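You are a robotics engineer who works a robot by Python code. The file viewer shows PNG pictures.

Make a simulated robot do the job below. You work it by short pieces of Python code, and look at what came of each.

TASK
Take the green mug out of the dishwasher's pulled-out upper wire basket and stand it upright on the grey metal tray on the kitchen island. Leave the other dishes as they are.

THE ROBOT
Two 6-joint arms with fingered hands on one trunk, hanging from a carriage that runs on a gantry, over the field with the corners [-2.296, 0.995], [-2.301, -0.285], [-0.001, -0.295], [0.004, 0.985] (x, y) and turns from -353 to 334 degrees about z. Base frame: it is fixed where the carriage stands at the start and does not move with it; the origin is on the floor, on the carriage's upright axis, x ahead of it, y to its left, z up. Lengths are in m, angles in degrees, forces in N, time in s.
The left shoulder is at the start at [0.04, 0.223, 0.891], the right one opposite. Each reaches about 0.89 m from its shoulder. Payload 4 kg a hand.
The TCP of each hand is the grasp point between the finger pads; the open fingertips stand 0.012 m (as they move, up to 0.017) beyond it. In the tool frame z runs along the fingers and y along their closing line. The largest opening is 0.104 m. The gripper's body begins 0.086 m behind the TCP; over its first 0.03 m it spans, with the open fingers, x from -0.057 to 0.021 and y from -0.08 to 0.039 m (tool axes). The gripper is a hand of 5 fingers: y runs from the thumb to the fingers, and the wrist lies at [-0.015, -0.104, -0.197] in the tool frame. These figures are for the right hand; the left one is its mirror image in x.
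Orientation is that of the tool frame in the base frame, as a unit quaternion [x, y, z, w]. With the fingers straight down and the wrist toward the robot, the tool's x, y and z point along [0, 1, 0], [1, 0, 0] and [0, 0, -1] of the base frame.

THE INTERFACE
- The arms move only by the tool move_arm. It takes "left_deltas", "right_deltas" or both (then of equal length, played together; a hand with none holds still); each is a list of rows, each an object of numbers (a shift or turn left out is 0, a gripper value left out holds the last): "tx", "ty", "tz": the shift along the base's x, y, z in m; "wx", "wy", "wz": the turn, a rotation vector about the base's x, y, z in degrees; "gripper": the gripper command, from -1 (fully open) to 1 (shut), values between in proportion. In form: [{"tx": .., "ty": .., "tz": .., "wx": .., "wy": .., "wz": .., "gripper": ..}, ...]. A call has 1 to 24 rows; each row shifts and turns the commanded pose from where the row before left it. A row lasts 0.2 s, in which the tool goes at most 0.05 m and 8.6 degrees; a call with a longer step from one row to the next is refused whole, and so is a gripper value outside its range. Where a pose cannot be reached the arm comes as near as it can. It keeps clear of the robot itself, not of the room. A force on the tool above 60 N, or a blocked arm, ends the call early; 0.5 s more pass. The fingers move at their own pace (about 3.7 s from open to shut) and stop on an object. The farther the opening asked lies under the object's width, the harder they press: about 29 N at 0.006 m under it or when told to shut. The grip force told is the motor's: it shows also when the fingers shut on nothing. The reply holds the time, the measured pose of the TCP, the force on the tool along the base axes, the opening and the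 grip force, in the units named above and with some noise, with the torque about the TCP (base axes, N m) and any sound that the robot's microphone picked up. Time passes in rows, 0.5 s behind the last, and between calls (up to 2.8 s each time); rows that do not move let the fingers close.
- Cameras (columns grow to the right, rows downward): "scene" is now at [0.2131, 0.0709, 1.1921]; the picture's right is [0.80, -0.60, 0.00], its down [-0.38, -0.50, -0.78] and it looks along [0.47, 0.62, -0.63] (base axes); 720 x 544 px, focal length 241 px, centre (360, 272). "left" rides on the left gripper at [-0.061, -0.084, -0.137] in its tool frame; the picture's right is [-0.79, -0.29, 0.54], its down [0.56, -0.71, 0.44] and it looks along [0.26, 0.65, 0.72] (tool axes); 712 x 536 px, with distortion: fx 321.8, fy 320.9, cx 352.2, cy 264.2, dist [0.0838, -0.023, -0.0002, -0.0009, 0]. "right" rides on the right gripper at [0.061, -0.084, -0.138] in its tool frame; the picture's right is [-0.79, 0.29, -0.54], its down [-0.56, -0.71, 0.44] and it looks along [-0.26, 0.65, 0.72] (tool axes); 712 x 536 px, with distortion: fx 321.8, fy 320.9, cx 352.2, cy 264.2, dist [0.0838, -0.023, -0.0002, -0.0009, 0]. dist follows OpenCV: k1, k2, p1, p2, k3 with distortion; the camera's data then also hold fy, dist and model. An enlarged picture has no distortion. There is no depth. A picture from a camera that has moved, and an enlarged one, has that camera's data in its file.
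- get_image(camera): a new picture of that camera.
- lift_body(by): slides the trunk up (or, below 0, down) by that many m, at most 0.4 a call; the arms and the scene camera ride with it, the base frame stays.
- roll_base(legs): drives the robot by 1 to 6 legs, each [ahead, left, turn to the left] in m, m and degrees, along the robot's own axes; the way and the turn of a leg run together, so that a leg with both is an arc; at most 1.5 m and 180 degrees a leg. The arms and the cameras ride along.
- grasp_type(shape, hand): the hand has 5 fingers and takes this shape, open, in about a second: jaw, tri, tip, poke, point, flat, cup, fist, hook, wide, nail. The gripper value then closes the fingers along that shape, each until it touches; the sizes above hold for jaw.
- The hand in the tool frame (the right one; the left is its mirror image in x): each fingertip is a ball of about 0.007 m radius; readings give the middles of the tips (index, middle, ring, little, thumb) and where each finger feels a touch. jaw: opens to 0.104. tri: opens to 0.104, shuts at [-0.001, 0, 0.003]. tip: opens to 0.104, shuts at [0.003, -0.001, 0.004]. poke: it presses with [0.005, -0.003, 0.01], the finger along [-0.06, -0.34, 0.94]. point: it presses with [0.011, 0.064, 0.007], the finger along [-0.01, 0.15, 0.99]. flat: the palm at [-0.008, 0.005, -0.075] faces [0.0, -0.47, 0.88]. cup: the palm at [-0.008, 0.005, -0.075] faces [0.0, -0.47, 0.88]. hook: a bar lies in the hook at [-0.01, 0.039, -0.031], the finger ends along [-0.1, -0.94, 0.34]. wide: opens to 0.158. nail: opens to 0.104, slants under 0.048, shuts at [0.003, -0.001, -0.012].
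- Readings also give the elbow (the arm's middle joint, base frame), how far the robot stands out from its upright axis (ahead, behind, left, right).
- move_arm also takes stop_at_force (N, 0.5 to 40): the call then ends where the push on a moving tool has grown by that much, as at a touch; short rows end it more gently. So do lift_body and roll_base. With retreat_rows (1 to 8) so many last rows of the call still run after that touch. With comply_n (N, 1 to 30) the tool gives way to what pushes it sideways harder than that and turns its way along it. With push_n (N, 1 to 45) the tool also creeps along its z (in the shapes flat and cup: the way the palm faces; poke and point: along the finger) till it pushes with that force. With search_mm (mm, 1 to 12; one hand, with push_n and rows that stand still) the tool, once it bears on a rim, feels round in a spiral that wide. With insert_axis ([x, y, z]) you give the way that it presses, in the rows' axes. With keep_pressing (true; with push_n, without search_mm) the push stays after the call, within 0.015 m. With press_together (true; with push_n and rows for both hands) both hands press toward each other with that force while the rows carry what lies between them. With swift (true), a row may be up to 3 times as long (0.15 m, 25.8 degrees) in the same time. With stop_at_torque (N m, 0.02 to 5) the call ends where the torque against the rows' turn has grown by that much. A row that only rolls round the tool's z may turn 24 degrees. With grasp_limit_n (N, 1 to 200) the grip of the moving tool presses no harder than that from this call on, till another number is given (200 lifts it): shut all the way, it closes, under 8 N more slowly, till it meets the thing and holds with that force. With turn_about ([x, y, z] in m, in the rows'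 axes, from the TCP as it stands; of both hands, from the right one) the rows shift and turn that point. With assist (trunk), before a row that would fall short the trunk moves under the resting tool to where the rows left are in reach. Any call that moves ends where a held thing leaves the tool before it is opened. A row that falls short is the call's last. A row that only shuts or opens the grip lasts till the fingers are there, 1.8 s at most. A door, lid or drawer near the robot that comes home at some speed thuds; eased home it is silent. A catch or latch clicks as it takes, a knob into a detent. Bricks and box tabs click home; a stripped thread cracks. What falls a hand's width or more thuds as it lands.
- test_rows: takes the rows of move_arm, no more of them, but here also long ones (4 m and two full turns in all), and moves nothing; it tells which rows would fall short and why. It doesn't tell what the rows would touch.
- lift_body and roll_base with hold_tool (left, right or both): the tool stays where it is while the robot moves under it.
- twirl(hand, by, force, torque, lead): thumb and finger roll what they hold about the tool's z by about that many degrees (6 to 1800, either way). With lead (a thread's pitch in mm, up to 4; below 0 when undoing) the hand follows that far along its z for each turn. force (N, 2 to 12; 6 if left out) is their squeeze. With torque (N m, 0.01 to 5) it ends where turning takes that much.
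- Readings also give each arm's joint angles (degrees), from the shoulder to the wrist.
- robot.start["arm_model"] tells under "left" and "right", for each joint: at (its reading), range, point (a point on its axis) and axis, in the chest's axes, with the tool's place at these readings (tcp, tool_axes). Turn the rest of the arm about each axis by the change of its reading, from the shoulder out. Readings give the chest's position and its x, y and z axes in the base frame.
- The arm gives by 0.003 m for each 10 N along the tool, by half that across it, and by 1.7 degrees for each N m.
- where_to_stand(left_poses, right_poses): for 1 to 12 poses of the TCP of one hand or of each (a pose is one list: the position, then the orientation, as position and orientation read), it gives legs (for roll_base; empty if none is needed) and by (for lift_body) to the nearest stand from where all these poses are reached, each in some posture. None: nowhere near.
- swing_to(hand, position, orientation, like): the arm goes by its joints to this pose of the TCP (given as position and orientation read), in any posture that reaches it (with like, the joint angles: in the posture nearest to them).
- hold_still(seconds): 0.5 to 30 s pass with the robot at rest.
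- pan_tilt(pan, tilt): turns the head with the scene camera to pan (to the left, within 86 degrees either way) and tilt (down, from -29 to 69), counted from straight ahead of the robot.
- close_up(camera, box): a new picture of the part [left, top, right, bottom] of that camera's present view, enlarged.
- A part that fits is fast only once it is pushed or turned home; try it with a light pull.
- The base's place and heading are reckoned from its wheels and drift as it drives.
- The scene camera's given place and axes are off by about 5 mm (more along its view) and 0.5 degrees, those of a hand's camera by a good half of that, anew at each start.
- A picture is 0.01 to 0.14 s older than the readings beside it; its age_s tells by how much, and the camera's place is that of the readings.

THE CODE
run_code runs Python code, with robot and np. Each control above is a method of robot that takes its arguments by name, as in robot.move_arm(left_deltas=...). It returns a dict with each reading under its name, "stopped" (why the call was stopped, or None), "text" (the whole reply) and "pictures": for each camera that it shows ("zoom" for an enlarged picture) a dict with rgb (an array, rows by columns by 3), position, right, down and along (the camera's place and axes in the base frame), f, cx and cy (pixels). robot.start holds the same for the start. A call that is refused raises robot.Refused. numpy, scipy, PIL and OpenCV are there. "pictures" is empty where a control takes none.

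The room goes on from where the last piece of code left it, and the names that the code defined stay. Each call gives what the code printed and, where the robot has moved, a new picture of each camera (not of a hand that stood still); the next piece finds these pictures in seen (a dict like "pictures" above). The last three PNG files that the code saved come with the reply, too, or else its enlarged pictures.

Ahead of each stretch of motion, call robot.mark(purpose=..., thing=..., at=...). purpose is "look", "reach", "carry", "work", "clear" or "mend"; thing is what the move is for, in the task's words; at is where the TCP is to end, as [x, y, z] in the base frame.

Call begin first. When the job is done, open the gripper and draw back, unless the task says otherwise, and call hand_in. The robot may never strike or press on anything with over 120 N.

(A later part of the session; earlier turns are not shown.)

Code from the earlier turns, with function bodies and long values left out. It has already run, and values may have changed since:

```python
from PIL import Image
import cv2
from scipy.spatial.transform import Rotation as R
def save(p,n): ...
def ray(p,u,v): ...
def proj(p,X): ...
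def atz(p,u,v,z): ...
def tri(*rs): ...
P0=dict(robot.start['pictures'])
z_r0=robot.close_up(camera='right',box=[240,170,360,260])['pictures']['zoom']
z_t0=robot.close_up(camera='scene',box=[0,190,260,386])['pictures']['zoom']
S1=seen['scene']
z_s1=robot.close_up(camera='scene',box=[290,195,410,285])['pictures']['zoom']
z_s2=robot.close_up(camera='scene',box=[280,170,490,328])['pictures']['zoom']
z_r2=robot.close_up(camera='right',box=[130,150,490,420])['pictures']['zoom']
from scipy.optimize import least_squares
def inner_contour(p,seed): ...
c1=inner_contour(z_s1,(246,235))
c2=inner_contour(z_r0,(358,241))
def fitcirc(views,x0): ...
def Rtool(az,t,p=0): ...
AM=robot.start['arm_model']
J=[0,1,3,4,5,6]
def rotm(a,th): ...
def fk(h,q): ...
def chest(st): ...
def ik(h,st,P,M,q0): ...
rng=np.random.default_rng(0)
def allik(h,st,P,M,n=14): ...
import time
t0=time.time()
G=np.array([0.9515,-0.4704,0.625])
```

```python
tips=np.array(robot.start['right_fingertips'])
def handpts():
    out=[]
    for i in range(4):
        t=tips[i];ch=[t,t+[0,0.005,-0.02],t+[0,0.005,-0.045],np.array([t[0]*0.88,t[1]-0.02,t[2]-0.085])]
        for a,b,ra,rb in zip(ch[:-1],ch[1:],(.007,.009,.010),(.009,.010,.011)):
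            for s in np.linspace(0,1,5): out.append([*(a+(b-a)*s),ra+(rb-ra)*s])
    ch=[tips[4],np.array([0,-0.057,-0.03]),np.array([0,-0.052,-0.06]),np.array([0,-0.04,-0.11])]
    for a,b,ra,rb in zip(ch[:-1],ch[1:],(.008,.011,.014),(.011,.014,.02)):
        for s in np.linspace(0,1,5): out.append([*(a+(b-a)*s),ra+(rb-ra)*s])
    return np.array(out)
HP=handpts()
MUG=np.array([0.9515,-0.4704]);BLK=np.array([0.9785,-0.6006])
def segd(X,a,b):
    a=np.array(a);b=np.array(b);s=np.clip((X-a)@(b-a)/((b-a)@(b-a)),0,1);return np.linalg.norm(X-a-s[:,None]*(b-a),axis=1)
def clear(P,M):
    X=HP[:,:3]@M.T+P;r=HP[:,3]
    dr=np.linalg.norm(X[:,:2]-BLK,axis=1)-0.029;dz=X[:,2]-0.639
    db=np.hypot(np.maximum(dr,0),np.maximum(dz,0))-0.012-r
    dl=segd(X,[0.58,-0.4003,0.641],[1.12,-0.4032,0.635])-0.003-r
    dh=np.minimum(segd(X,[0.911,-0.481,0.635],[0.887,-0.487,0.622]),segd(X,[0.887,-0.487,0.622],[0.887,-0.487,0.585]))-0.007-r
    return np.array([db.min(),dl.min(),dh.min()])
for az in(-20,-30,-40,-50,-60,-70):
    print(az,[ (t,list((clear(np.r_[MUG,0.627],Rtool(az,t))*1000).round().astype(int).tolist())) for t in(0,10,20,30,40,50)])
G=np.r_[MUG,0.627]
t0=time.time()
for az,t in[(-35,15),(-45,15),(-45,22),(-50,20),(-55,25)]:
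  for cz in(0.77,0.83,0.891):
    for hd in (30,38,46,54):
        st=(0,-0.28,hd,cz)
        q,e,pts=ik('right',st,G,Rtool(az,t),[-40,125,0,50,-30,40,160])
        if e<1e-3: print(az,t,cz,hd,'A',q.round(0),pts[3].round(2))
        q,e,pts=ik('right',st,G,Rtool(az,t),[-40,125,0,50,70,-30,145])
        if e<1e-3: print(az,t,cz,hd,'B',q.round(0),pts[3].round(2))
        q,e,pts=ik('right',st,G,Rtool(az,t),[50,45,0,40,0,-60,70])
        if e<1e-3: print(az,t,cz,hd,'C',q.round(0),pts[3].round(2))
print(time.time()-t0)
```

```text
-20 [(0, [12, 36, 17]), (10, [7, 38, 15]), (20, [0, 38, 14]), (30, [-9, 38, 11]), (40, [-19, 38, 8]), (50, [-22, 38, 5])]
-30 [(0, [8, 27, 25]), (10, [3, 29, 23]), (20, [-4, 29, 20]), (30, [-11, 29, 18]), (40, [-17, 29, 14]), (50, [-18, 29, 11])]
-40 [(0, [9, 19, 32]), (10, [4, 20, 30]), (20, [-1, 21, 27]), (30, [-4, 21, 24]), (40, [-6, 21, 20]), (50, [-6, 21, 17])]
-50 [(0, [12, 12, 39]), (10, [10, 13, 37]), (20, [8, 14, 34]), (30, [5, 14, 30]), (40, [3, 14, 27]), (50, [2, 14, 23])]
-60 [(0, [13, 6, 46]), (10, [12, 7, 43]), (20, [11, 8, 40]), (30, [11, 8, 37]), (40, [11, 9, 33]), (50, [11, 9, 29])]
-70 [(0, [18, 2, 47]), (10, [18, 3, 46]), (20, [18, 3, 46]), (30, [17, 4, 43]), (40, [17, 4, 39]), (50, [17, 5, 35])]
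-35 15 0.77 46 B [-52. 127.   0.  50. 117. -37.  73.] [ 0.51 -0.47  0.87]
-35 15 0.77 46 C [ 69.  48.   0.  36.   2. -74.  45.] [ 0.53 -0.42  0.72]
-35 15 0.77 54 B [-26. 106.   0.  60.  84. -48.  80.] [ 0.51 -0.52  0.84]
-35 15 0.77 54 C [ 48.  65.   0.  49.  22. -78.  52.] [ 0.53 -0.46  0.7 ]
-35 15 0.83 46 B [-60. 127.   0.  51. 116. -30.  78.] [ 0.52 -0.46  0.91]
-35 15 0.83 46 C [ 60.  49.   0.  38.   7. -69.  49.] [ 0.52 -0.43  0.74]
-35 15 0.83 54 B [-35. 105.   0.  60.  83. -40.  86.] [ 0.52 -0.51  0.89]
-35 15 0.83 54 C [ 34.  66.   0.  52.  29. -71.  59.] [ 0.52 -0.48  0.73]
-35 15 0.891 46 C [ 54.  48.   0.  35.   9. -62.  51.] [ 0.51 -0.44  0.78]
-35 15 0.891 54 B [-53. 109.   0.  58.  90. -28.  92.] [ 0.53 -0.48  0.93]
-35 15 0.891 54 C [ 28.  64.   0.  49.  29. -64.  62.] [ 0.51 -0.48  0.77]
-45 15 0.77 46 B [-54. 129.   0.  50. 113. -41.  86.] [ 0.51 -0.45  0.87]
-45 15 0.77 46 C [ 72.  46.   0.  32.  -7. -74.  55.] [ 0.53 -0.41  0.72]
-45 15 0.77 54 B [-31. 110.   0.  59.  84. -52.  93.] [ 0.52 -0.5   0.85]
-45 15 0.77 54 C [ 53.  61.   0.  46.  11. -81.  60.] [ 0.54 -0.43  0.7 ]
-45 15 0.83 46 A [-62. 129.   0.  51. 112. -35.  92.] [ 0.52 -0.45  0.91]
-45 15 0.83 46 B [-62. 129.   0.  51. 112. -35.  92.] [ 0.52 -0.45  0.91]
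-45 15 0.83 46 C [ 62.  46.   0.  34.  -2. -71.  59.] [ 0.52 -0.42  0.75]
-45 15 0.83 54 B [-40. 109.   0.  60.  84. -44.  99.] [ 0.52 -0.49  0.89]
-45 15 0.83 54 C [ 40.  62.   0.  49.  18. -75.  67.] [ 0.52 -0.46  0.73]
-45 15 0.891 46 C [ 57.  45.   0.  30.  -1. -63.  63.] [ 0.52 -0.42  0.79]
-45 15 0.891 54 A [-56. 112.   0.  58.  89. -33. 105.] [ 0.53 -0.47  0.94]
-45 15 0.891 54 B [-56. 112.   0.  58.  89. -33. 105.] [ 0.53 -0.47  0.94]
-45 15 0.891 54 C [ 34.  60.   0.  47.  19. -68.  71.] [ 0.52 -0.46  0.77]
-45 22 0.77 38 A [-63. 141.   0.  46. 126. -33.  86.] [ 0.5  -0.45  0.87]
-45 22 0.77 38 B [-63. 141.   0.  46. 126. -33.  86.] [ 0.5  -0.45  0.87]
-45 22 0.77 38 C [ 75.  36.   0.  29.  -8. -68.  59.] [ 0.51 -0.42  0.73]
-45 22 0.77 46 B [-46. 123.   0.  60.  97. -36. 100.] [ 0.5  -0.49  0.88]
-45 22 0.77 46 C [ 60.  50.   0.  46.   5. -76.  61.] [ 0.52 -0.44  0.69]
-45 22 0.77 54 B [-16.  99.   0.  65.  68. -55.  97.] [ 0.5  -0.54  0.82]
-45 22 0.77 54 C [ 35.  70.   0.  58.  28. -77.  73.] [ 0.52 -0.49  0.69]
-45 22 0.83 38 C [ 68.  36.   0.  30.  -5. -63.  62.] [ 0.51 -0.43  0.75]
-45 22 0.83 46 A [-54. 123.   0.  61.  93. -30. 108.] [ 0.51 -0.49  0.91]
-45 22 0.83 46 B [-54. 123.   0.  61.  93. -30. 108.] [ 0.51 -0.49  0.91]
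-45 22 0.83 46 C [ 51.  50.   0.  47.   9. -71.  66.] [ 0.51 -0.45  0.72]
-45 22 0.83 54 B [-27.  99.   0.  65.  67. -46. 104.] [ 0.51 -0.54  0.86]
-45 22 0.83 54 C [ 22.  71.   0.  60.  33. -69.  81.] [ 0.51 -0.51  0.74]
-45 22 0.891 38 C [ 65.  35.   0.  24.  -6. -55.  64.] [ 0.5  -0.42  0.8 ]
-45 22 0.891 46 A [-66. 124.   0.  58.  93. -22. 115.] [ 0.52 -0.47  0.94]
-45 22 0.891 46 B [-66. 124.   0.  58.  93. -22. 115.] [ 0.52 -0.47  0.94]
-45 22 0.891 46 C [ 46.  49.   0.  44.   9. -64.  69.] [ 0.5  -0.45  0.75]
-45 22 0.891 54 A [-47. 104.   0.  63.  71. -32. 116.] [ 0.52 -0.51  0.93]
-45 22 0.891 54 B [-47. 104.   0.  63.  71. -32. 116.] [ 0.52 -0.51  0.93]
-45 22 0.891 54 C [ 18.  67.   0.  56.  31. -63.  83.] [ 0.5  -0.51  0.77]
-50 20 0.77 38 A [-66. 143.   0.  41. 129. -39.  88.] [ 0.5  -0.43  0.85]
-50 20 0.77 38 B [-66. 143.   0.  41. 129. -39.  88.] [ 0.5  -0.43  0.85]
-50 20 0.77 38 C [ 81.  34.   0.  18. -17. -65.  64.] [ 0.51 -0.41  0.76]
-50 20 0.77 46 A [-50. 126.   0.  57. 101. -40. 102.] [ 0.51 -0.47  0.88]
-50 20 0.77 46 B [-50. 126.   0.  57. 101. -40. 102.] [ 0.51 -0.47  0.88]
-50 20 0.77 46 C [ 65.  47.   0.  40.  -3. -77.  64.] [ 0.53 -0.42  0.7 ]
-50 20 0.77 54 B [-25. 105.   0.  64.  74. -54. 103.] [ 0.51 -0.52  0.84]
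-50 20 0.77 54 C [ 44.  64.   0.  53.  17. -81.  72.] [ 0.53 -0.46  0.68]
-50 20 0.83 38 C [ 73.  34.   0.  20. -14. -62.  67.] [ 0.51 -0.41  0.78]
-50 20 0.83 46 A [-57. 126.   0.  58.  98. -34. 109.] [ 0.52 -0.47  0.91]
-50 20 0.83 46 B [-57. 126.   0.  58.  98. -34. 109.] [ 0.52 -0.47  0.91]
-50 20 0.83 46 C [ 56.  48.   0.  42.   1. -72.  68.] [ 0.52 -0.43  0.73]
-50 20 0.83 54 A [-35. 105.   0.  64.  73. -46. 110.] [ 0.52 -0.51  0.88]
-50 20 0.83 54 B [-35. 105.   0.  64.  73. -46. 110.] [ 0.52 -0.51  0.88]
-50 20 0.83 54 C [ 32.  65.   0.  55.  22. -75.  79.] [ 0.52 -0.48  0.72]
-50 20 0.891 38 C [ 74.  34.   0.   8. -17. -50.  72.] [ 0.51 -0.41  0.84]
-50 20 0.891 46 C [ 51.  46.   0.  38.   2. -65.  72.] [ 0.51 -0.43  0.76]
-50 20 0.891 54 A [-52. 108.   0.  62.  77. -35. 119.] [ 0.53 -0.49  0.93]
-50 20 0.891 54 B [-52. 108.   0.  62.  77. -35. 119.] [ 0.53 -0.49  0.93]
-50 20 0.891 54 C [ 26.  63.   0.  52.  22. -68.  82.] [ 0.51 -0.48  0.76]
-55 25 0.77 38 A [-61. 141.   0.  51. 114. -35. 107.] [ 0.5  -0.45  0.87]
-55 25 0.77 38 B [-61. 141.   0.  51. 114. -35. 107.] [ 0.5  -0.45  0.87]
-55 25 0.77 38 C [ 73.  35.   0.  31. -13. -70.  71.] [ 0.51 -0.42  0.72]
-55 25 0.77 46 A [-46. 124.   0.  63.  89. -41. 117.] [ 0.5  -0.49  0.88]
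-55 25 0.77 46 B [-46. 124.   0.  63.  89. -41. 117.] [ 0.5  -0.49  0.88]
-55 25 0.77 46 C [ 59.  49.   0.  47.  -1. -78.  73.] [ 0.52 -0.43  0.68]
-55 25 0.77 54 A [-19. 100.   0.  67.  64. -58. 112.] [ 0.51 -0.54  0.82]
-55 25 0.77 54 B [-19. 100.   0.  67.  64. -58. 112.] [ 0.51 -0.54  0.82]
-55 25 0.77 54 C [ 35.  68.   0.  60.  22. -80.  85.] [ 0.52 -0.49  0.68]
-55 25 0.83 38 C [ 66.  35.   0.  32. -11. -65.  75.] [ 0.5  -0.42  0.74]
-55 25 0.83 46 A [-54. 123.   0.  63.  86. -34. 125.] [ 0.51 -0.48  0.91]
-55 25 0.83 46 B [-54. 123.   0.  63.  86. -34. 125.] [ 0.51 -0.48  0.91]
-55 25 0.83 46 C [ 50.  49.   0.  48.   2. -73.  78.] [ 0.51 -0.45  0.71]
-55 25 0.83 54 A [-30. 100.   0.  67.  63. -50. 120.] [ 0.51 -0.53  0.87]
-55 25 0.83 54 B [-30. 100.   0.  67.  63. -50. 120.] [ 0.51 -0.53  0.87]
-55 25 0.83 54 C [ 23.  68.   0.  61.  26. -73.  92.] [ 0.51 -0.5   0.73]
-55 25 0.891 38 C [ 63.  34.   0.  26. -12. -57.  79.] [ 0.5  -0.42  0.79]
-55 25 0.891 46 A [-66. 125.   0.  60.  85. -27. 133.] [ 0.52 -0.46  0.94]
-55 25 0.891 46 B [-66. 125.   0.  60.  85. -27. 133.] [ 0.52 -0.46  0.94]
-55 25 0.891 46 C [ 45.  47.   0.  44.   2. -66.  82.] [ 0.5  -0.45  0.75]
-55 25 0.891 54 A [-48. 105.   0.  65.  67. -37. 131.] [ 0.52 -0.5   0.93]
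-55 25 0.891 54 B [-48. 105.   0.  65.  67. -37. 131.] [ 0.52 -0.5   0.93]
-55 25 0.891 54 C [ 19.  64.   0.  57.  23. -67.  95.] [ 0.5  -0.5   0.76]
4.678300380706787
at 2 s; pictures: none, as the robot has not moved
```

```python
MG=Rtool(-56,24);print(clear(G,MG))
q0=np.array(AM['right']['at'])
for hd in(46,50,54):
  st=(-0.004,-0.275,hd,0.891);c,C=chest(st)
  for nm,seed in(('A',[-48,105,0,65,67,-37,131]),('C',[45,47,0,44,2,-66,82]),('D',[40,60,0,43,-156,56,-111])):
    q=seed;print(hd,nm)
    for P in(G,G+[0,0,0.06],G+[-0.015,-0.008,0.14],G+[-0.04,0,0.3],G+[-0.08,0,0.45]):
        q,e,pts=ik('right',st,P,MG,q);print('   ',P,q.round(0),round(e,4),pts[3].round(2))
        if abs(P[2]-G[2]-0.14)<1e-6: qp=q.copy()
    path=np.array([C@fk('right',q0+(qp-q0)*s)[0]+c for s in np.linspace(0,1,11)])
    print('    dev',segd(path,path[0],path[-1]).max().round(3),'len',np.linalg.norm(np.diff(path,axis=0),axis=1).sum().round(3),np.linalg.norm(path[-1]-path[0]).round(3),path[5])
```

```text
[0.009  0.0102 0.0363]
46 A
    [ 0.9515 -0.4704  0.627 ] [-66. 125.   0.  59.  87. -28. 131.] 0.0048 [ 0.52 -0.46  0.94]
    [ 0.9515 -0.4704  0.687 ] [-57. 125.   0.  59.  92. -34. 121.] 0.0 [ 0.51 -0.47  0.97]
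    [ 0.9365 -0.4784  0.767 ] [-40. 121.   0.  66.  86. -46. 116.] 0.0 [ 0.49 -0.51  1.01]
    [ 0.9115 -0.4704  0.927 ] [-26. 129.   0.  61.  97. -60. 101.] 0.0 [ 0.46 -0.5   1.07]
    [ 0.8715 -0.4704  1.077 ] [-27. 141.   0.  38. 116. -73.  80.] 0.0 [ 0.44 -0.44  1.12]
    dev 0.214 len 0.736 0.464 [ 0.8813 -0.216   1.1121]
46 C
    [ 0.9515 -0.4704  0.627 ] [ 49.  46.   0.  39.  -0. -64.  81.] 0.0 [ 0.5  -0.43  0.76]
    [ 0.9515 -0.4704  0.687 ] [ 54.  48.   0.  43.  -1. -71.  77.] 0.0 [ 0.51 -0.43  0.78]
    [ 0.9365 -0.4784  0.767 ] [ 59.  50.   0.  51.  -0. -82.  72.] 0.0 [ 0.52 -0.44  0.8 ]
    [ 0.9115 -0.4704  0.927 ] [ 88.  44.   0.  41. -18. -91.  60.] 0.0 [ 0.53 -0.39  0.91]
    [ 0.8715 -0.4704  1.077 ] [129.  36.   0.   2. -46. -83.  61.] 0.0021 [ 0.47 -0.4   1.09]
    dev 0.342 len 0.956 0.464 [ 0.9082 -0.5944  1.1795]
46 D
    [ 0.9515 -0.4704  0.627 ] [  46.   59.    0.   39. -164.   62. -110.] 0.0073 [ 0.5  -0.5   0.79]
    [ 0.9515 -0.4704  0.687 ] [  50.   62.    0.   44. -164.   69. -112.] 0.0089 [ 0.5  -0.51  0.81]
    [ 0.9365 -0.4784  0.767 ] [  54.   65.    0.   51. -164.   80. -114.] 0.0085 [ 0.5  -0.52  0.83]
    [ 0.9115 -0.4704  0.927 ] [  68.   68.    0.   61. -164.   93. -121.] 0.0381 [ 0.5  -0.53  0.87]
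    [ 0.8715 -0.4704  1.077 ] [  83.   68.    0.   69. -164.  100. -127.] 0.0828 [ 0.5  -0.53  0.9 ]
    dev 0.193 len 0.642 0.463 [ 0.8568 -0.5941  0.9554]
50 A
    [ 0.9515 -0.4704  0.627 ] [-62. 118.   0.  60.  82. -30. 130.] 0.0 [ 0.53 -0.46  0.94]
    [ 0.9515 -0.4704  0.687 ] [-49. 115.   0.  63.  81. -39. 123.] 0.0 [ 0.51 -0.49  0.97]
    [ 0.9365 -0.4784  0.767 ] [-28. 111.   0.  68.  74. -54. 115.] 0.0 [ 0.49 -0.53  0.98]
    [ 0.9115 -0.4704  0.927 ] [-15. 121.   0.  65.  86. -66. 101.] 0.0 [ 0.47 -0.52  1.05]
    [ 0.8715 -0.4704  1.077 ] [-18. 136.   0.  45. 105. -75.  84.] 0.0 [ 0.44 -0.46  1.12]
    dev 0.214 len 0.754 0.486 [ 0.8872 -0.2057  1.1255]
50 C
    [ 0.9515 -0.4704  0.627 ] [ 39.  54.   0.  46.   9. -67.  84.] 0.0 [ 0.5  -0.45  0.75]
    [ 0.9515 -0.4704  0.687 ] [ 44.  56.   0.  50.   8. -74.  81.] 0.0 [ 0.51 -0.45  0.77]
    [ 0.9365 -0.4784  0.767 ] [ 49.  59.   0.  56.   9. -84.  77.] 0.0 [ 0.52 -0.46  0.8 ]
    [ 0.9115 -0.4704  0.927 ] [ 84.  51.   0.  46. -15. -93.  59.] 0.0 [ 0.54 -0.39  0.9 ]
    [ 0.8715 -0.4704  1.077 ] [125.  40.   0.  13. -45. -88.  56.] 0.0 [ 0.49 -0.38  1.07]
    dev 0.323 len 0.928 0.486 [ 0.9175 -0.5012  1.2002]
50 D
    [ 0.9515 -0.4704  0.627 ] [  40.   65.    0.   39. -160.   63. -107.] 0.0 [ 0.51 -0.5   0.8 ]
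    [ 0.9515 -0.4704  0.687 ] [  45.   67.    0.   43. -161.   70. -110.] 0.0 [ 0.51 -0.5   0.82]
    [ 0.9365 -0.4784  0.767 ] [  51.   71.    0.   50. -161.   80. -113.] 0.0 [ 0.51 -0.52  0.84]
    [ 0.9115 -0.4704  0.927 ] [  67.   73.    0.   61. -164.   94. -121.] 0.0279 [ 0.51 -0.52  0.88]
    [ 0.8715 -0.4704  1.077 ] [  81.   74.    0.   70. -164.  101. -127.] 0.0769 [ 0.51 -0.52  0.91]
    dev 0.172 len 0.625 0.486 [ 0.8713 -0.5424  0.9729]
54 A
    [ 0.9515 -0.4704  0.627 ] [-52. 108.   0.  62.  72. -36. 129.] 0.0 [ 0.52 -0.48  0.93]
    [ 0.9515 -0.4704  0.687 ] [-35. 104.   0.  65.  69. -47. 120.] 0.0 [ 0.51 -0.51  0.94]
    [ 0.9365 -0.4784  0.767 ] [ -6.  95.   0.  69.  57. -67. 107.] 0.0 [ 0.5  -0.55  0.92]
    [ 0.9115 -0.4704  0.927 ] [ -2. 112.   0.  67.  73. -75. 100.] 0.0 [ 0.48 -0.53  1.02]
    [ 0.8715 -0.4704  1.077 ] [ -9. 131.   0.  50.  96. -79.  85.] 0.0 [ 0.45 -0.47  1.11]
    dev 0.235 len 0.801 0.512 [ 0.9012 -0.2314  1.1631]
54 C
    [ 0.9515 -0.4704  0.627 ] [ 25.  63.   0.  53.  20. -67.  91.] 0.0 [ 0.5  -0.48  0.76]
    [ 0.9515 -0.4704  0.687 ] [ 29.  66.   0.  56.  21. -74.  88.] 0.0 [ 0.51 -0.48  0.78]
    [ 0.9365 -0.4784  0.767 ] [ 31.  72.   0.  63.  26. -83.  87.] 0.0 [ 0.51 -0.5   0.82]
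    [ 0.9115 -0.4704  0.927 ] [ 80.  57.   0.  50. -10. -96.  59.] 0.0 [ 0.54 -0.39  0.89]
    [ 0.8715 -0.4704  1.077 ] [124.  44.   0.  20. -45. -90.  52.] 0.0 [ 0.5  -0.36  1.05]
    dev 0.294 len 0.888 0.512 [ 0.9188 -0.3737  1.2086]
54 D
    [ 0.9515 -0.4704  0.627 ] [  28.   72.    0.   40. -149.   61. -103.] 0.0 [ 0.51 -0.51  0.81]
    [ 0.9515 -0.4704  0.687 ] [  33.   75.    0.   44. -149.   68. -106.] 0.0 [ 0.51 -0.51  0.83]
    [ 0.9365 -0.4784  0.767 ] [  36.   81.    0.   49. -147.   77. -108.] 0.0 [ 0.51 -0.53  0.87]
    [ 0.9115 -0.4704  0.927 ] [  66.   78.    0.   59. -164.   95. -121.] 0.018 [ 0.52 -0.51  0.89]
    [ 0.8715 -0.4704  1.077 ] [  79.   80.    0.   71. -164.  102. -126.] 0.0708 [ 0.51 -0.52  0.91]
    dev 0.141 len 0.601 0.512 [ 0.8814 -0.4639  0.9907]
at 2 s; pictures: none, as the robot has not moved
```

```python
for hd in(51,53):
  st=(-0.004,-0.275,hd,0.891);c,C=chest(st)
  for t in (24,32):
   M=Rtool(-57,t)
   print(hd,t,clear(G,M),ik('right',st,G,M,[-48,105,0,65,67,-37,131])[:2])
   for off in([0,0,0.10],[0,0,0.14],[-0.03,-0.02,0.10],[0,0.02,0.2],[-0.02,0.04,0.2],[0,0,0.25]):
    qp,e,pts=ik('right',st,G+off,M,[-48,105,0,65,67,-37,131])
    F=[fk('right',q0+(qp-q0)*s) for s in np.linspace(0,1,21)]
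    path=np.array([C@f[0]+c for f in F]);rot=sum(np.degrees(R.from_matrix(a[1].T@b[1]).magnitude()) for a,b in zip(F[:-1],F[1:]))
    print('   ',off,qp.round(0),round(e,4),'dev',segd(path,path[0],path[-1]).max().round(3),'len',np.linalg.norm(np.diff(path,axis=0),axis=1).sum().round(3),'rot',round(rot),path[-3])
for dz in(0.06,0.04,0.02,0,-0.005): print(dz,clear(G+[0,0,dz],MG))
```

```text
51 24 [0.0095 0.0096 0.0369] (array([-60.0983, 115.8566,   0.    ,  60.4549,  80.5679, -32.1317,
       131.114 ]), np.float64(4.557987978001269e-16))
    [0, 0, 0.1] [-39. 113.   0.  64.  79. -46. 118.] 0.0 dev 0.217 len 0.783 rot 150 [ 0.9926 -0.4081  0.8164]
    [0, 0, 0.14] [-34. 114.   0.  63.  81. -50. 114.] 0.0 dev 0.221 len 0.776 rot 154 [ 0.9924 -0.4165  0.8577]
    [-0.03, -0.02, 0.1] [-16.  97.   0.  73.  58. -62. 116.] 0.0 dev 0.214 len 0.772 rot 157 [ 0.9683 -0.4509  0.8245]
    [0, 0.02, 0.2] [-33. 120.   0.  60.  89. -54. 108.] 0.0 dev 0.231 len 0.766 rot 158 [ 0.9906 -0.4062  0.9165]
    [-0.02, 0.04, 0.2] [-26. 118.   0.  69.  81. -59. 115.] 0.0 dev 0.222 len 0.738 rot 159 [ 0.9713 -0.387   0.9158]
    [0, 0, 0.25] [-31. 122.   0.  53.  95. -57.  99.] 0.0 dev 0.246 len 0.784 rot 164 [ 0.9903 -0.4363  0.9659]
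51 32 [0.0088 0.0101 0.0339] (array([-54.1993, 108.7351,   0.    ,  65.8968,  58.4146, -30.6764,
       148.5818]), np.float64(9.775378011838339e-17))
    [0, 0, 0.1] [-29. 104.   0.  70.  61. -47. 128.] 0.0 dev 0.197 len 0.74 rot 147 [ 0.9854 -0.4118  0.8189]
    [0, 0, 0.14] [-23. 105.   0.  70.  63. -52. 122.] 0.0 dev 0.202 len 0.734 rot 151 [ 0.9851 -0.4208  0.8607]
    [-0.03, -0.02, 0.1] [  2.  83.   0.  74.  41. -68. 112.] 0.0091 dev 0.221 len 0.771 rot 162 [ 0.9694 -0.4747  0.8303]
    [0, 0.02, 0.2] [-22. 112.   0.  69.  71. -54. 119.] 0.0 dev 0.21 len 0.721 rot 154 [ 0.9827 -0.4058  0.9182]
    [-0.02, 0.04, 0.2] [-16. 109.   0.  76.  65. -60. 123.] 0.0 dev 0.204 len 0.697 rot 155 [ 0.9642 -0.3905  0.9174]
    [0, 0, 0.25] [-18. 114.   0.  64.  77. -56. 111.] 0.0 dev 0.225 len 0.738 rot 159 [ 0.9823 -0.4335  0.9684]
53 24 [0.0095 0.0096 0.0369] (array([-55.4428, 110.8744,   0.    ,  61.7179,  75.6226, -34.6807,
       130.8704]), np.float64(8.696484896955527e-16))
    [0, 0, 0.1] [-32. 107.   0.  65.  73. -51. 117.] 0.0 dev 0.218 len 0.794 rot 154 [ 0.9943 -0.4113  0.8197]
    [0, 0, 0.14] [-27. 108.   0.  64.  74. -55. 112.] 0.0 dev 0.223 len 0.789 rot 158 [ 0.9937 -0.4197  0.8607]
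    [-0.03, -0.02, 0.1] [  5.  84.   0.  71.  43. -74. 104.] 0.0038 dev 0.245 len 0.825 rot 170 [ 0.9722 -0.4812  0.8314]
    [0, 0.02, 0.2] [-27. 115.   0.  61.  83. -58. 108.] 0.0 dev 0.233 len 0.778 rot 162 [ 0.9914 -0.4068  0.9182]
    [-0.02, 0.04, 0.2] [-19. 112.   0.  70.  74. -64. 114.] 0.0 dev 0.225 len 0.752 rot 162 [ 0.9724 -0.3899  0.9177]
    [0, 0, 0.25] [-25. 118.   0.  55.  89. -60. 100.] 0.0 dev 0.248 len 0.796 rot 166 [ 0.9908 -0.4356  0.9673]
53 32 [0.0088 0.0101 0.0339] (array([-47.9801, 102.9467,   0.    ,  66.6864,  55.1312, -34.2656,
       144.8721]), np.float64(5.793544825240419e-16))
    [0, 0, 0.1] [-16.  95.   0.  70.  53. -55. 121.] 0.0 dev 0.204 len 0.761 rot 153 [ 0.9886 -0.4256  0.8264]
    [0, 0, 0.14] [-11.  96.   0.  70.  55. -59. 117.] 0.0 dev 0.213 len 0.758 rot 157 [ 0.9873 -0.4343  0.8668]
    [-0.03, -0.02, 0.1] [  3.  84.   0.  70.  42. -70. 109.] 0.0208 dev 0.235 len 0.807 rot 167 [ 0.9795 -0.4726  0.8327]
    [0, 0.02, 0.2] [-14. 105.   0.  69.  65. -60. 116.] 0.0 dev 0.216 len 0.739 rot 159 [ 0.9841 -0.4121  0.9217]
    [-0.02, 0.04, 0.2] [ -6. 101.   0.  77.  58. -67. 119.] 0.0 dev 0.213 len 0.719 rot 161 [ 0.966  -0.3999  0.9207]
    [0, 0, 0.25] [-11. 109.   0.  65.  71. -61. 109.] 0.0 dev 0.232 len 0.758 rot 163 [ 0.9831 -0.4382  0.9712]
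0.06 [0.033  0.0411 0.0636]
0.04 [0.0219 0.0234 0.0524]
0.02 [0.0129 0.0101 0.0443]
0 [0.009  0.0102 0.0363]
-0.005 [0.0085 0.0112 0.0341]
at 2 s; pictures: none, as the robot has not moved
```

```python
robot.mark(purpose='reach',thing='green mug',at=[0.671,-0.22,1.101])
r=robot.roll_base(legs=[[-0.1285,-0.254,52.0]])
print(r['text'])
```

```text
t: 5.0
left_position: [0.2083, 0.3599, 1.1296]
left_orientation: [0.327, 0.945, -0.001, 0.0]
left_force: [-0.2, -0.6, -0.5]
left_ft_torque: [-0.03, 0.01, 0.02]
left_gripper_width: 0.1034
left_grip_force: 0.1
left_shape: jaw
left_fingertips: [[-0.0107, 0.0579, 0.0027], [0.0104, 0.0597, 0.0037], [0.0314, 0.0591, 0.0006], [0.0552, 0.0551, -0.0177], [-0.0001, -0.0583, 0.0022]]
left_joint angles: [118.7, -4.3, 0.0, 28.3, -0.6, -109.9, 4.1]
left_elbow: [0.042, 0.1054, 1.08]
right_position: [0.6708, -0.2206, 1.1013]
right_orientation: [0.327, 0.945, 0.001, 0.001]
right_force: [-0.9, -0.3, 0.1]
right_ft_torque: [-0.02, 0.0, 0.03]
right_gripper_width: 0.1036
right_grip_force: 0.0
right_shape: jaw
right_fingertips: [[0.011, 0.0574, 0.0033], [-0.0097, 0.0592, 0.0036], [-0.0308, 0.0597, 0.0001], [-0.0552, 0.0545, -0.0174], [0.0, -0.0586, 0.0015]]
right_joint angles: [-3.5, 139.6, 0.0, 56.7, -30.4, 77.0, 158.6]
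right_elbow: [0.3981, -0.4796, 1.1504]
trunk travel left (down, up): [-0.144, 0.656]
robot x, y, heading: [-0.0031, -0.2706, 51.8]
stands out: [0.704, 0.094, 0.286, 0.618]
chest position: [-0.0059, -0.2729, 0.8899]
chest axes: [[0.6189, 0.7855, -0.0002], [-0.7855, 0.6189, 0.0001], [0.0002, 0.0001, 1.0]]
head pan, tilt: [-38.0, 41.9]
at 5 s; pictures: scene, right, left
```

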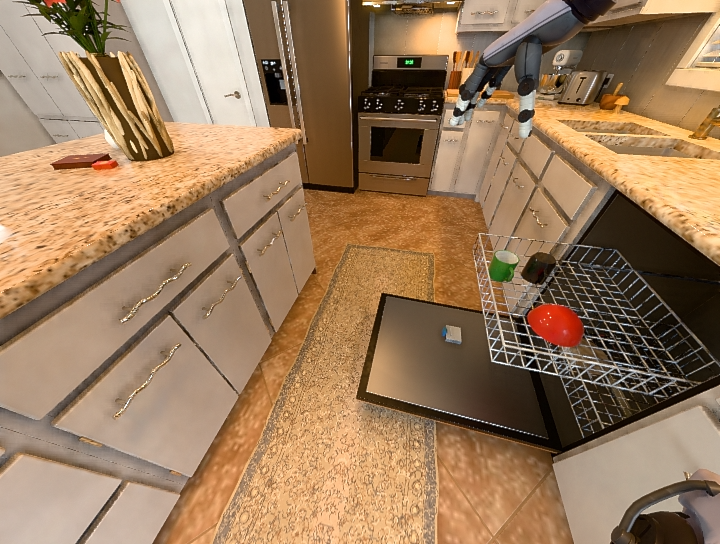

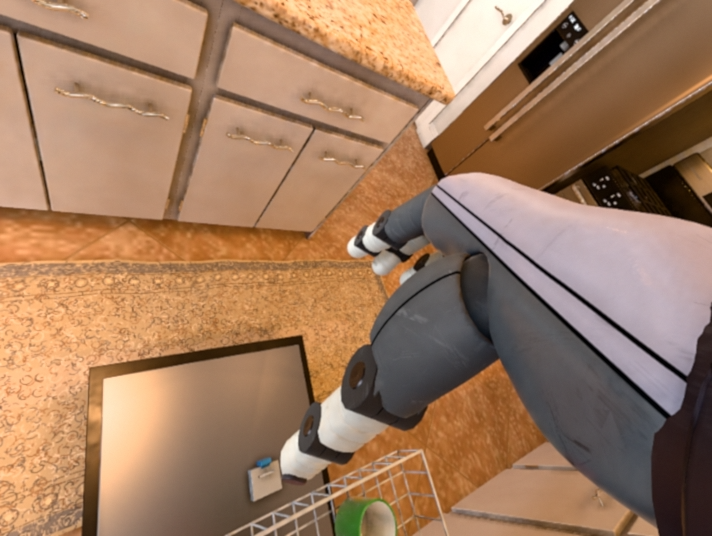

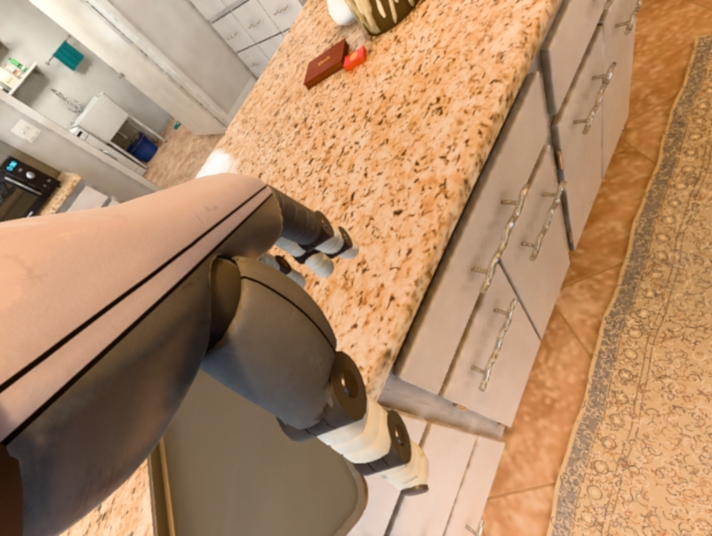

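```python
P1=dict(seen);last=r
z_s3=robot.close_up(camera='scene',box=[455,222,575,312])['pictures']['zoom']
z_r3=robot.close_up(camera='right',box=[310,445,430,535])['pictures']['zoom']
def circ(c,rad,z,n=60):
    a=np.linspace(0,2*np.pi,n);return np.stack([c[0]+rad*np.cos(a),c[1]+rad*np.sin(a),np.full(n,z)],1)
def overlay(p,sets,name):
    im=np.ascontiguousarray(p['rgb']).astype(np.uint8).copy()
    for X in sets:
        for u,v in proj(p,X):
            if abs(u)<5000 and abs(v)<5000: cv2.circle(im,(int(round(u)),int(round(v))),1,(255,0,255),-1)
    Image.fromarray(im).save(name)
sets=[circ(MUG,0.041,0.652),circ(MUG,0.036,0.558),circ(BLK,0.033,0.651),np.linspace([0.5838,-0.4003,0.6413],[1.1186,-0.4032,0.6343],60)]
overlay(z_s3,sets,'a.png');overlay(z_r3,sets,'b.png')
MG=Rtool(-57,28)
Mc=R.from_quat(last['right_orientation']).as_matrix();d=G+[0,0,0.1]-np.array(last['right_position']);w=R.from_matrix(MG@Mc.T).as_rotvec(degrees=True)
print(robot.test_rows(right_deltas=[dict(zip(['tx','ty','tz','wx','wy','wz'],map(float,np.r_[d,w]/14)))]*14)['text'])
```

```text
right hand would fall short: row 2, 3, 4, 5, 6, 7, 8, 9, 10, 11, 12, 13, 14 (row 2: joint 6 at its end (1 is at the shoulder); short by 0.013 m and 3.0 degrees; another posture of the arm reaches the last pose; with assist the robot looks for a place from which the rows are in reach)
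right fingertips at the last pose, as now bent (base frame): [[0.993, -0.512, 0.73], [0.979, -0.522, 0.719], [0.961, -0.533, 0.712], [0.934, -0.546, 0.717], [0.921, -0.419, 0.726]]
at 5 s; pictures: scene, a.png, b.png
```

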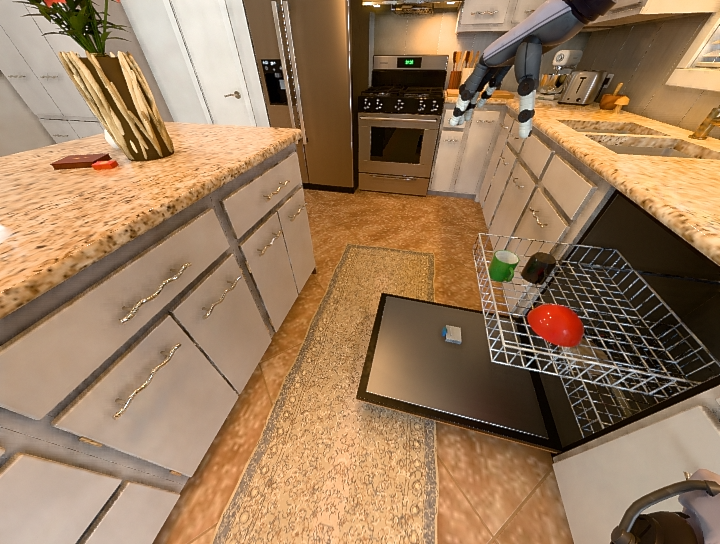

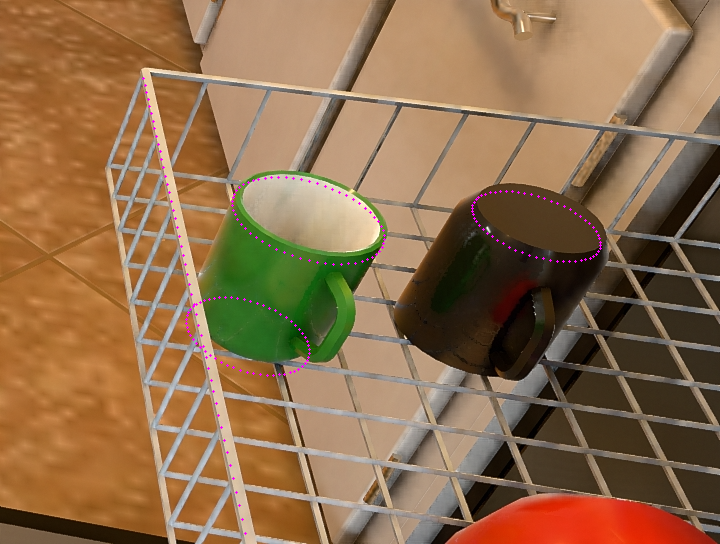

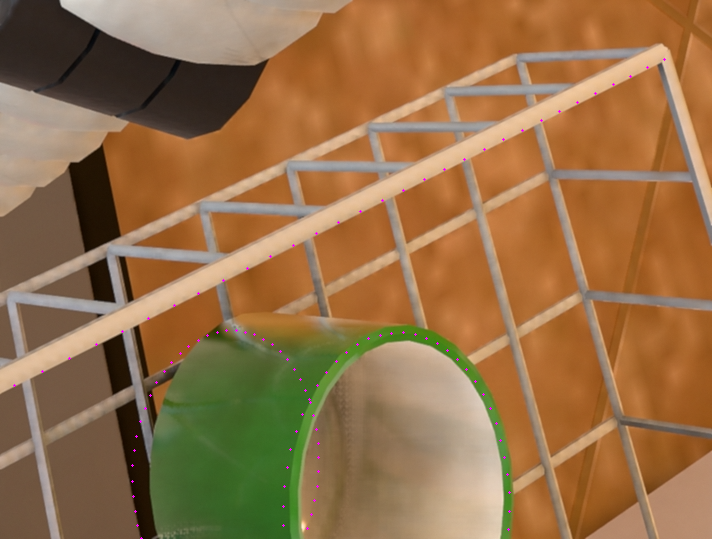

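```python
def stand(r):
    c=r['chest position'];a=r['chest axes'][0];return (c[0],c[1],np.degrees(np.arctan2(a[1],a[0])),c[2])
st=stand(last)
PRE=np.array([0.9515,-0.469,0.735])
qp,e,_=ik('right',st,PRE,MG,[-30,105,0,65,67,-47,121]);print(qp,e)
print(ik('right',st,G,MG,qp)[:2])
robot.mark(purpose='reach',thing='green mug',at=PRE.tolist())
try:
    r=robot.swing_to(hand='right',position=PRE.tolist(),orientation=R.from_matrix(MG).as_quat().tolist(),like=qp.tolist());last=r
    print(r['text'])
except robot.Refused as ex: print('refused',ex)
```

```text
[-30.7112 106.8099   0.      66.7531  68.8467 -48.7361 121.3283] 7.886924768291161e-14
(array([-55.4525, 110.4911,   0.    ,  63.3119,  68.6152, -31.8697,
       138.8379]), np.float64(4.566655394337228e-14))
t: 8.2
left_position: [0.2083, 0.3597, 1.1296]
left_orientation: [0.327, 0.945, -0.001, 0.0]
left_force: [0.4, 0.1, 0.0]
left_ft_torque: [-0.03, -0.04, 0.01]
left_gripper_width: 0.1034
left_grip_force: 0.0
left_shape: jaw
left_fingertips: [[-0.0107, 0.0579, 0.0027], [0.0104, 0.0597, 0.0037], [0.0314, 0.0591, 0.0006], [0.0552, 0.0551, -0.0177], [-0.0001, -0.0583, 0.0022]]
left_joint angles: [118.7, -4.3, 0.0, 28.3, -0.6, -109.9, 4.1]
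left_elbow: [0.042, 0.1054, 1.08]
right_position: [0.9519, -0.4677, 0.7347]
right_orientation: [0.929, 0.278, 0.233, -0.071]
right_force: [0.2, 0.4, 0.7]
right_ft_torque: [0.01, -0.04, -0.01]
right_gripper_width: 0.1037
right_grip_force: 0.1
right_shape: jaw
right_fingertips: [[0.011, 0.0574, 0.0033], [-0.0097, 0.0592, 0.0036], [-0.0308, 0.0597, 0.0001], [-0.0552, 0.0545, -0.0174], [0.0, -0.0586, 0.0015]]
right_joint angles: [-29.6, 105.8, 0.0, 67.3, 67.6, -49.1, 121.3]
right_elbow: [0.5056, -0.5264, 0.9559]
trunk travel left (down, up): [-0.144, 0.656]
robot x, y, heading: [-0.003, -0.2709, 51.8]
stands out: [0.704, 0.094, 0.286, 0.942]
chest position: [-0.0057, -0.2731, 0.8899]
chest axes: [[0.6186, 0.7857, -0.0002], [-0.7857, 0.6186, 0.0], [0.0001, 0.0001, 1.0]]
head pan, tilt: [-38.0, 41.9]
at 8 s; pictures: scene, right
```

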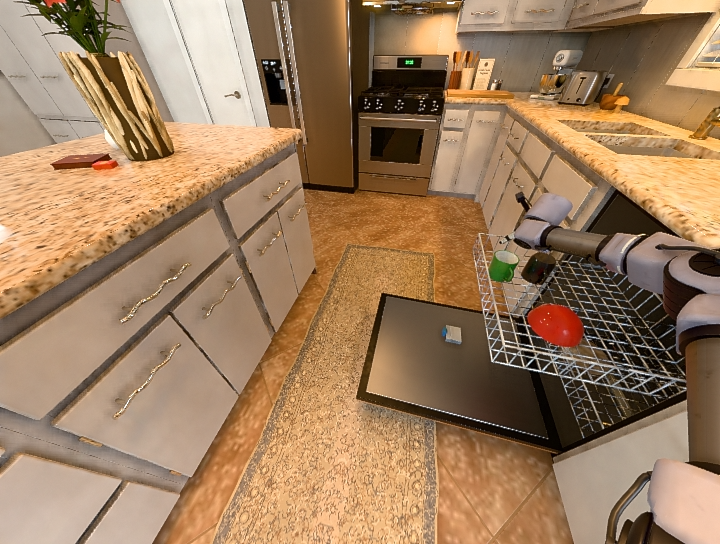

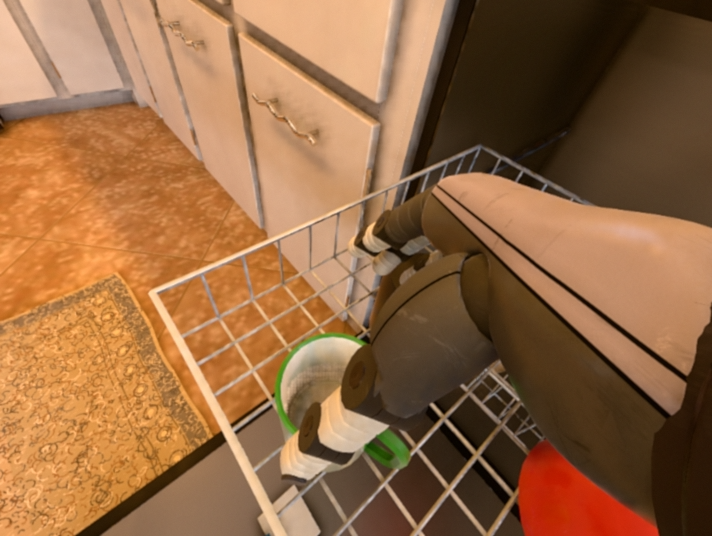

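```python
z_r4=robot.close_up(camera='right',box=[210,315,450,495])['pictures']['zoom']
z_s4=robot.close_up(camera='scene',box=[460,205,580,295])['pictures']['zoom']
def pose(r): return np.array(r['right_position']),R.from_quat(r['right_orientation']).as_matrix()
P,M=pose(last);T=np.array(last['right_fingertips'])@M.T+P
overlay(z_r4,sets+[T],'a.png');overlay(z_s4,sets+[T],'b.png')
```

```text
at 8 s; pictures: a.png, b.png
```

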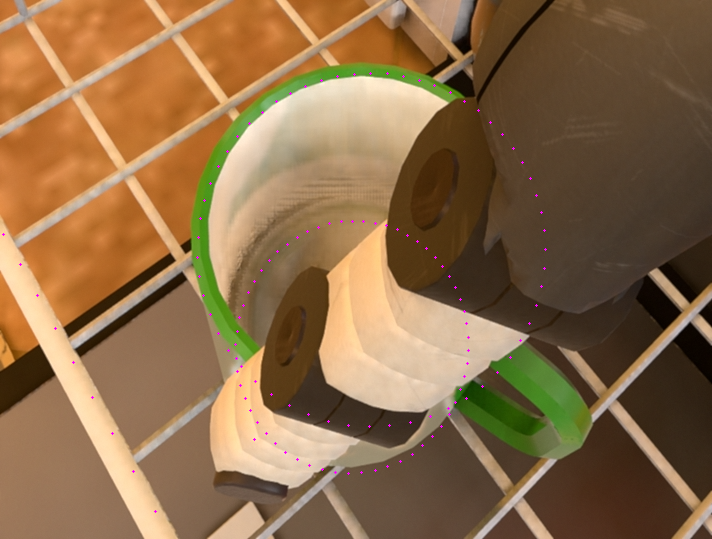

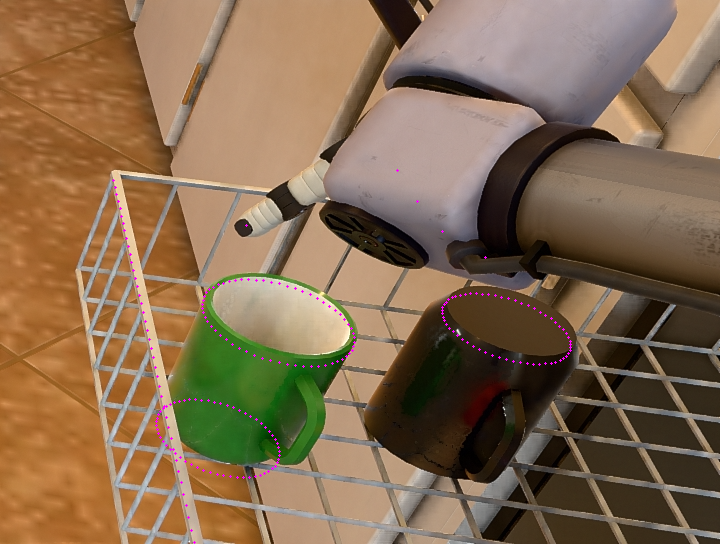

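```python
def rim_pts(p,c,z,angs):
    im=cv2.GaussianBlur(p['rgb'].astype(np.float32),(0,0),0.8);g=im[...,1]-im[...,0];out=[]
    for a in np.radians(angs):
        rr=np.linspace(0.028,0.047,120);uv=proj(p,np.stack([c[0]+rr*np.cos(a),c[1]+rr*np.sin(a),np.full(120,z)],1))
        if uv.min()<0 or uv[:,0].max()>g.shape[1]-1 or uv[:,1].max()>g.shape[0]-1: continue
        v=cv2.remap(g,uv[:,0].astype(np.float32)[None],uv[:,1].astype(np.float32)[None],cv2.INTER_LINEAR)[0]
        i=np.argmax(v>12)
        if i>3: out.append(uv[i])
    return np.repeat(np.array(out),3,axis=0)
A=np.arange(0,360,5)
vs=[(p,rim_pts(p,MUG,0.656,A)) for p in(z_r4,z_s4,z_r3)]
print([len(v[1])//3 for v in vs])
for sel in([0],[0,1],[0,2],[0,1,2]): print(sel,fitcirc([vs[i] for i in sel],[*MUG,0.656,0.0375]))
print('rail',atz(z_r4,5,250,0.641),atz(z_r4,160,535,0.641))
print('corner',tri(ray(seen['right'],153,292),ray(z_s4,117,174),ray(z_r3,660,51)))
print('bottom corner',tri(ray(z_s4,79,271),ray(z_r3,517,58)))
```

```text
[38, 71, 40]
[0] (array([ 0.8971, -0.4073,  0.8839,  0.0002]), np.float64(0.0))
[0, 1] (array([ 0.9522, -0.4703,  0.6569,  0.0371]), np.float64(0.0009262189455881062))
[0, 2] (array([ 0.954 , -0.4709,  0.651 ,  0.038 ]), np.float64(0.0010989879401257672))
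[0, 1, 2] (array([ 0.9503, -0.4692,  0.6582,  0.0374]), np.float64(0.001113726786496153))
rail [ 1.0036 -0.4014  0.641 ] [ 0.9323 -0.4011  0.641 ]
corner (array([ 1.1116, -0.401 ,  0.6425]), [0.001311000822934097, 0.0012756769149201558, 0.00252251550479635])
bottom corner (array([ 1.1104, -0.4001,  0.5621]), [0.0013672531248085276, 0.0013672531248086078])
at 8 s; pictures: none, as the robot has not moved
```

```python
for nm,a,b in(('tip',(252,478),(247,226)),('distal',(270,430),(266,213)),('IP',(335,365),(289,201)),('prox',(410,320),(313,182))):
    X,e=tri(ray(z_r4,*a),ray(z_s4,*b));print(nm,M.T@(X-P),e)
MUG=np.array([0.952,-0.470])
G=np.array([0.9528,-0.4692,0.630])
def rows_to(P0_,M0,pts,Ms=None,grip=None):
    out=[];p=np.array(P0_);m=M0
    for i,q in enumerate(pts):
        m2=m if Ms is None else Ms[i]
        d=np.r_[np.array(q)-p,R.from_matrix(m2@m.T).as_rotvec(degrees=True)]
        row=dict(zip(['tx','ty','tz','wx','wy','wz'],[round(float(x),5) for x in d]))
        if grip is not None: row['gripper']=grip
        out.append(row);p=np.array(q);m=m2
    return out
rows=rows_to(P,M,[P+(G-P)*s for s in(0.15,0.35,0.55,0.7,0.82,0.92,1)])
print(robot.test_rows(right_deltas=rows)['text'])
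```

```text
tip [-0.0012 -0.0624 -0.0014] [0.0009690648423869355, 0.0009690648423868526]
distal [ 0.0014 -0.0574 -0.0101] [0.0022111681145416994, 0.0022111681145413667]
IP [ 0.0012 -0.0503 -0.0203] [0.0015407508751363972, 0.0015407508751367636]
prox [ 0.0027 -0.0472 -0.0364] [0.0007328848904613049, 0.0007328848904615313]
every row is in reach
right fingertips at the last pose, as now bent (base frame): [[0.993, -0.513, 0.633], [0.979, -0.524, 0.622], [0.962, -0.535, 0.616], [0.935, -0.548, 0.62], [0.921, -0.42, 0.629]]
at 8 s; pictures: scene
```

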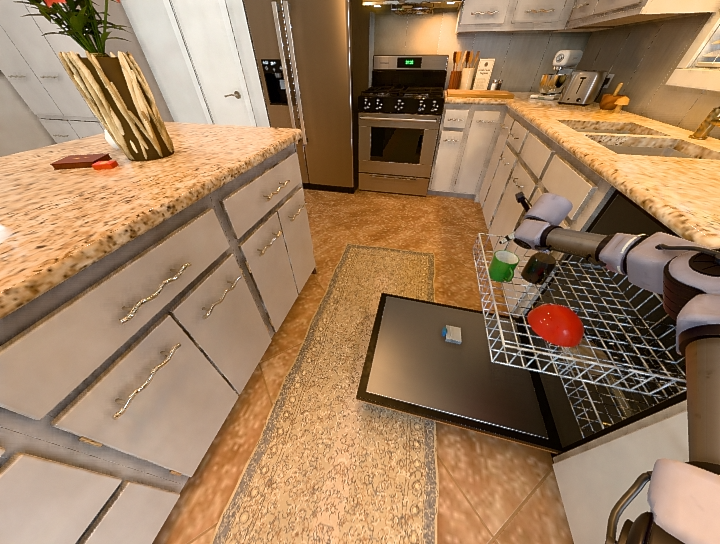

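```python
def Rg(az,t,p):
    x0=Rtool(az,0)[:,0];return rotm(x0,np.radians(-p))@Rtool(az,t)
HP[-15:,:]=np.array([[*(np.array([0,-0.0586,0.0015])*(1-s)+np.array([0.003,-0.040,-0.06])*s),0.008+0.004*s] for s in np.linspace(0,1,15)])
for az,t,p in[(-57,28,11),(-56,24,11),(-55,20,11),(-54,22,12)]:
    Mx=Rg(az,t,p);Gx=np.array([0.9528,-0.4700,0.626])
    X=HP[:,:3]@Mx.T+Gx
    dm=np.hypot(np.linalg.norm(X[:,:2]-MUG,axis=1)-0.039,np.maximum(X[:,2]-0.655,0))-0.002-HP[:,3]
    print((az,t,p),clear(Gx,Mx),'mug gap',dm.reshape(5,15).min(1),ik('right',stand(last),Gx,Mx,last['right_joint angles'])[0].round(0),ik('right',stand(last),Gx+[0,0,0.12],Mx,last['right_joint angles'])[:2])
    print((tips@Mx.T+Gx-np.r_[MUG,0.656])@Rtool(az,0))
```

```text
(-57, 28, 11) [0.0121 0.0142 0.0311] mug gap [0.0081 0.0123 0.0192 0.0313 0.0024] [-58. 110.   0.  66.  49. -39. 154.] (array([-28.9646, 104.2429,   0.    ,  71.6022,  50.6983, -54.6573,
       129.339 ]), np.float64(5.111527461080461e-16))
[[ 0.0119  0.0564  0.0168]
 [-0.0062  0.06    0.0263]
 [-0.0265  0.0618  0.0329]
 [-0.0562  0.0559  0.03  ]
 [ 0.0014 -0.0568  0.0425]]
(-56, 24, 11) [0.0125 0.0141 0.0323] mug gap [0.0082 0.0123 0.0193 0.0312 0.0018] [-60. 113.   0.  65.  57. -38. 147.] (array([-32.9208, 108.039 ,   0.    ,  69.4   ,  57.511 , -53.8675,
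       125.5719]), np.float64(3.052951931816848e-16))
[[ 0.0121  0.0565  0.0176]
 [-0.0067  0.0599  0.0258]
 [-0.0274  0.0615  0.031 ]
 [-0.0568  0.0552  0.026 ]
 [ 0.0013 -0.0568  0.0425]]
(-55, 20, 11) [0.0133 0.014  0.0335] mug gap [0.0083 0.012  0.0193 0.0309 0.0014] [-62. 115.   0.  63.  65. -38. 140.] (array([-36.9058, 111.6426,   0.    ,  66.7287,  64.4268, -53.2455,
       121.1676]), np.float64(3.590657221935919e-16))
[[ 0.0121  0.0567  0.0184]
 [-0.0072  0.0598  0.0253]
 [-0.0283  0.0611  0.029 ]
 [-0.0572  0.0544  0.0221]
 [ 0.0012 -0.0568  0.0426]]
(-54, 22, 12) [0.013  0.0151 0.0319] mug gap [0.0079 0.0118 0.0193 0.0311 0.002 ] [-60. 113.   0.  64.  57. -38. 144.] (array([-33.4887, 108.4982,   0.    ,  69.04  ,  57.9228, -53.5339,
       123.0021]), np.float64(3.721782489430976e-15))
[[ 0.0121  0.0564  0.017 ]
 [-0.007   0.0598  0.0245]
 [-0.0279  0.0613  0.029 ]
 [-0.0571  0.0547  0.0231]
 [ 0.0012 -0.0566  0.0435]]
at 8 s; pictures: none, as the robot has not moved
```

```python
from scipy.spatial.transform import Slerp
def slerp(A,B,s): return (R.from_rotvec(R.from_matrix(B@A.T).as_rotvec()*s).as_matrix())@A
MG=Rg(-55,25,11);G=np.array([0.9515,-0.4658,0.628])
ss=(0.12,0.26,0.42,0.58,0.74,0.88,1);so=(0.3,0.68,1,1,1,1,1)
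pts=[np.r_[(P+(G-P)*o)[:2],P[2]+(G[2]-P[2])*s] for s,o in zip(ss,so)]
rows=rows_to(P,M,pts,[slerp(M,MG,o) for o in so])
t=robot.test_rows(right_deltas=rows)['text'];print(t)
if t.startswith('every'):
    robot.mark(purpose='reach',thing='green mug',at=G.tolist())
    r=robot.move_arm(right_deltas=rows,stop_at_force=5);last=r;print(r['stopped']);print(r['text'])
    save(robot.close_up(camera='scene',box=[455,215,575,305])['pictures']['zoom'],'a.png')
```

```text
every row is in reach
right fingertips at the last pose, as now bent (base frame): [[0.993, -0.507, 0.641], [0.979, -0.52, 0.632], [0.962, -0.533, 0.627], [0.935, -0.545, 0.632], [0.919, -0.419, 0.615]]
None
t: 12.9
left_position: [0.2085, 0.3598, 1.1298]
left_orientation: [0.327, 0.945, -0.001, 0.0]
left_force: [0.1, 0.4, 0.0]
left_ft_torque: [-0.03, 0.03, 0.0]
left_gripper_width: 0.1034
left_grip_force: 0.1
left_shape: jaw
left_fingertips: [[-0.0107, 0.0579, 0.0027], [0.0104, 0.0597, 0.0037], [0.0314, 0.0591, 0.0006], [0.0552, 0.0551, -0.0177], [-0.0001, -0.0583, 0.0022]]
left_joint angles: [118.6, -4.3, 0.0, 28.3, -0.6, -109.9, 4.1]
left_elbow: [0.042, 0.1054, 1.08]
right_position: [0.9523, -0.4652, 0.6301]
right_orientation: [0.922, 0.308, 0.233, 0.029]
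right_force: [-0.9, 0.2, 2.8]
right_ft_torque: [-0.11, -0.14, -0.03]
right_gripper_width: 0.1039
right_grip_force: 0.1
right_shape: jaw
right_fingertips: [[0.0108, 0.0592, 0.0035], [-0.0097, 0.0592, 0.0036], [-0.0308, 0.0597, 0.0001], [-0.0552, 0.0545, -0.0174], [0.0, -0.0586, 0.0015]]
right_touch: [[0.0089, 0.06, 0.0075], [-0.0059, 0.0574, 0.0086], -, -, -]
right_joint angles: [-57.7, 111.4, 0.0, 66.5, 52.7, -39.4, 148.8]
right_elbow: [0.5207, -0.4802, 0.9306]
right joints allow a turn about the tool's z of: [20.0, -40.0]
trunk travel left (down, up): [-0.144, 0.656]
robot x, y, heading: [-0.0031, -0.2709, 51.8]
stands out: [0.704, 0.094, 0.285, 0.94]
chest position: [-0.0055, -0.273, 0.89]
chest axes: [[0.6187, 0.7857, 0.0], [-0.7857, 0.6187, 0.0], [-0.0001, 0.0, 1.0]]
head pan, tilt: [-38.0, 41.9]
at 13 s; pictures: scene, right, a.png
```

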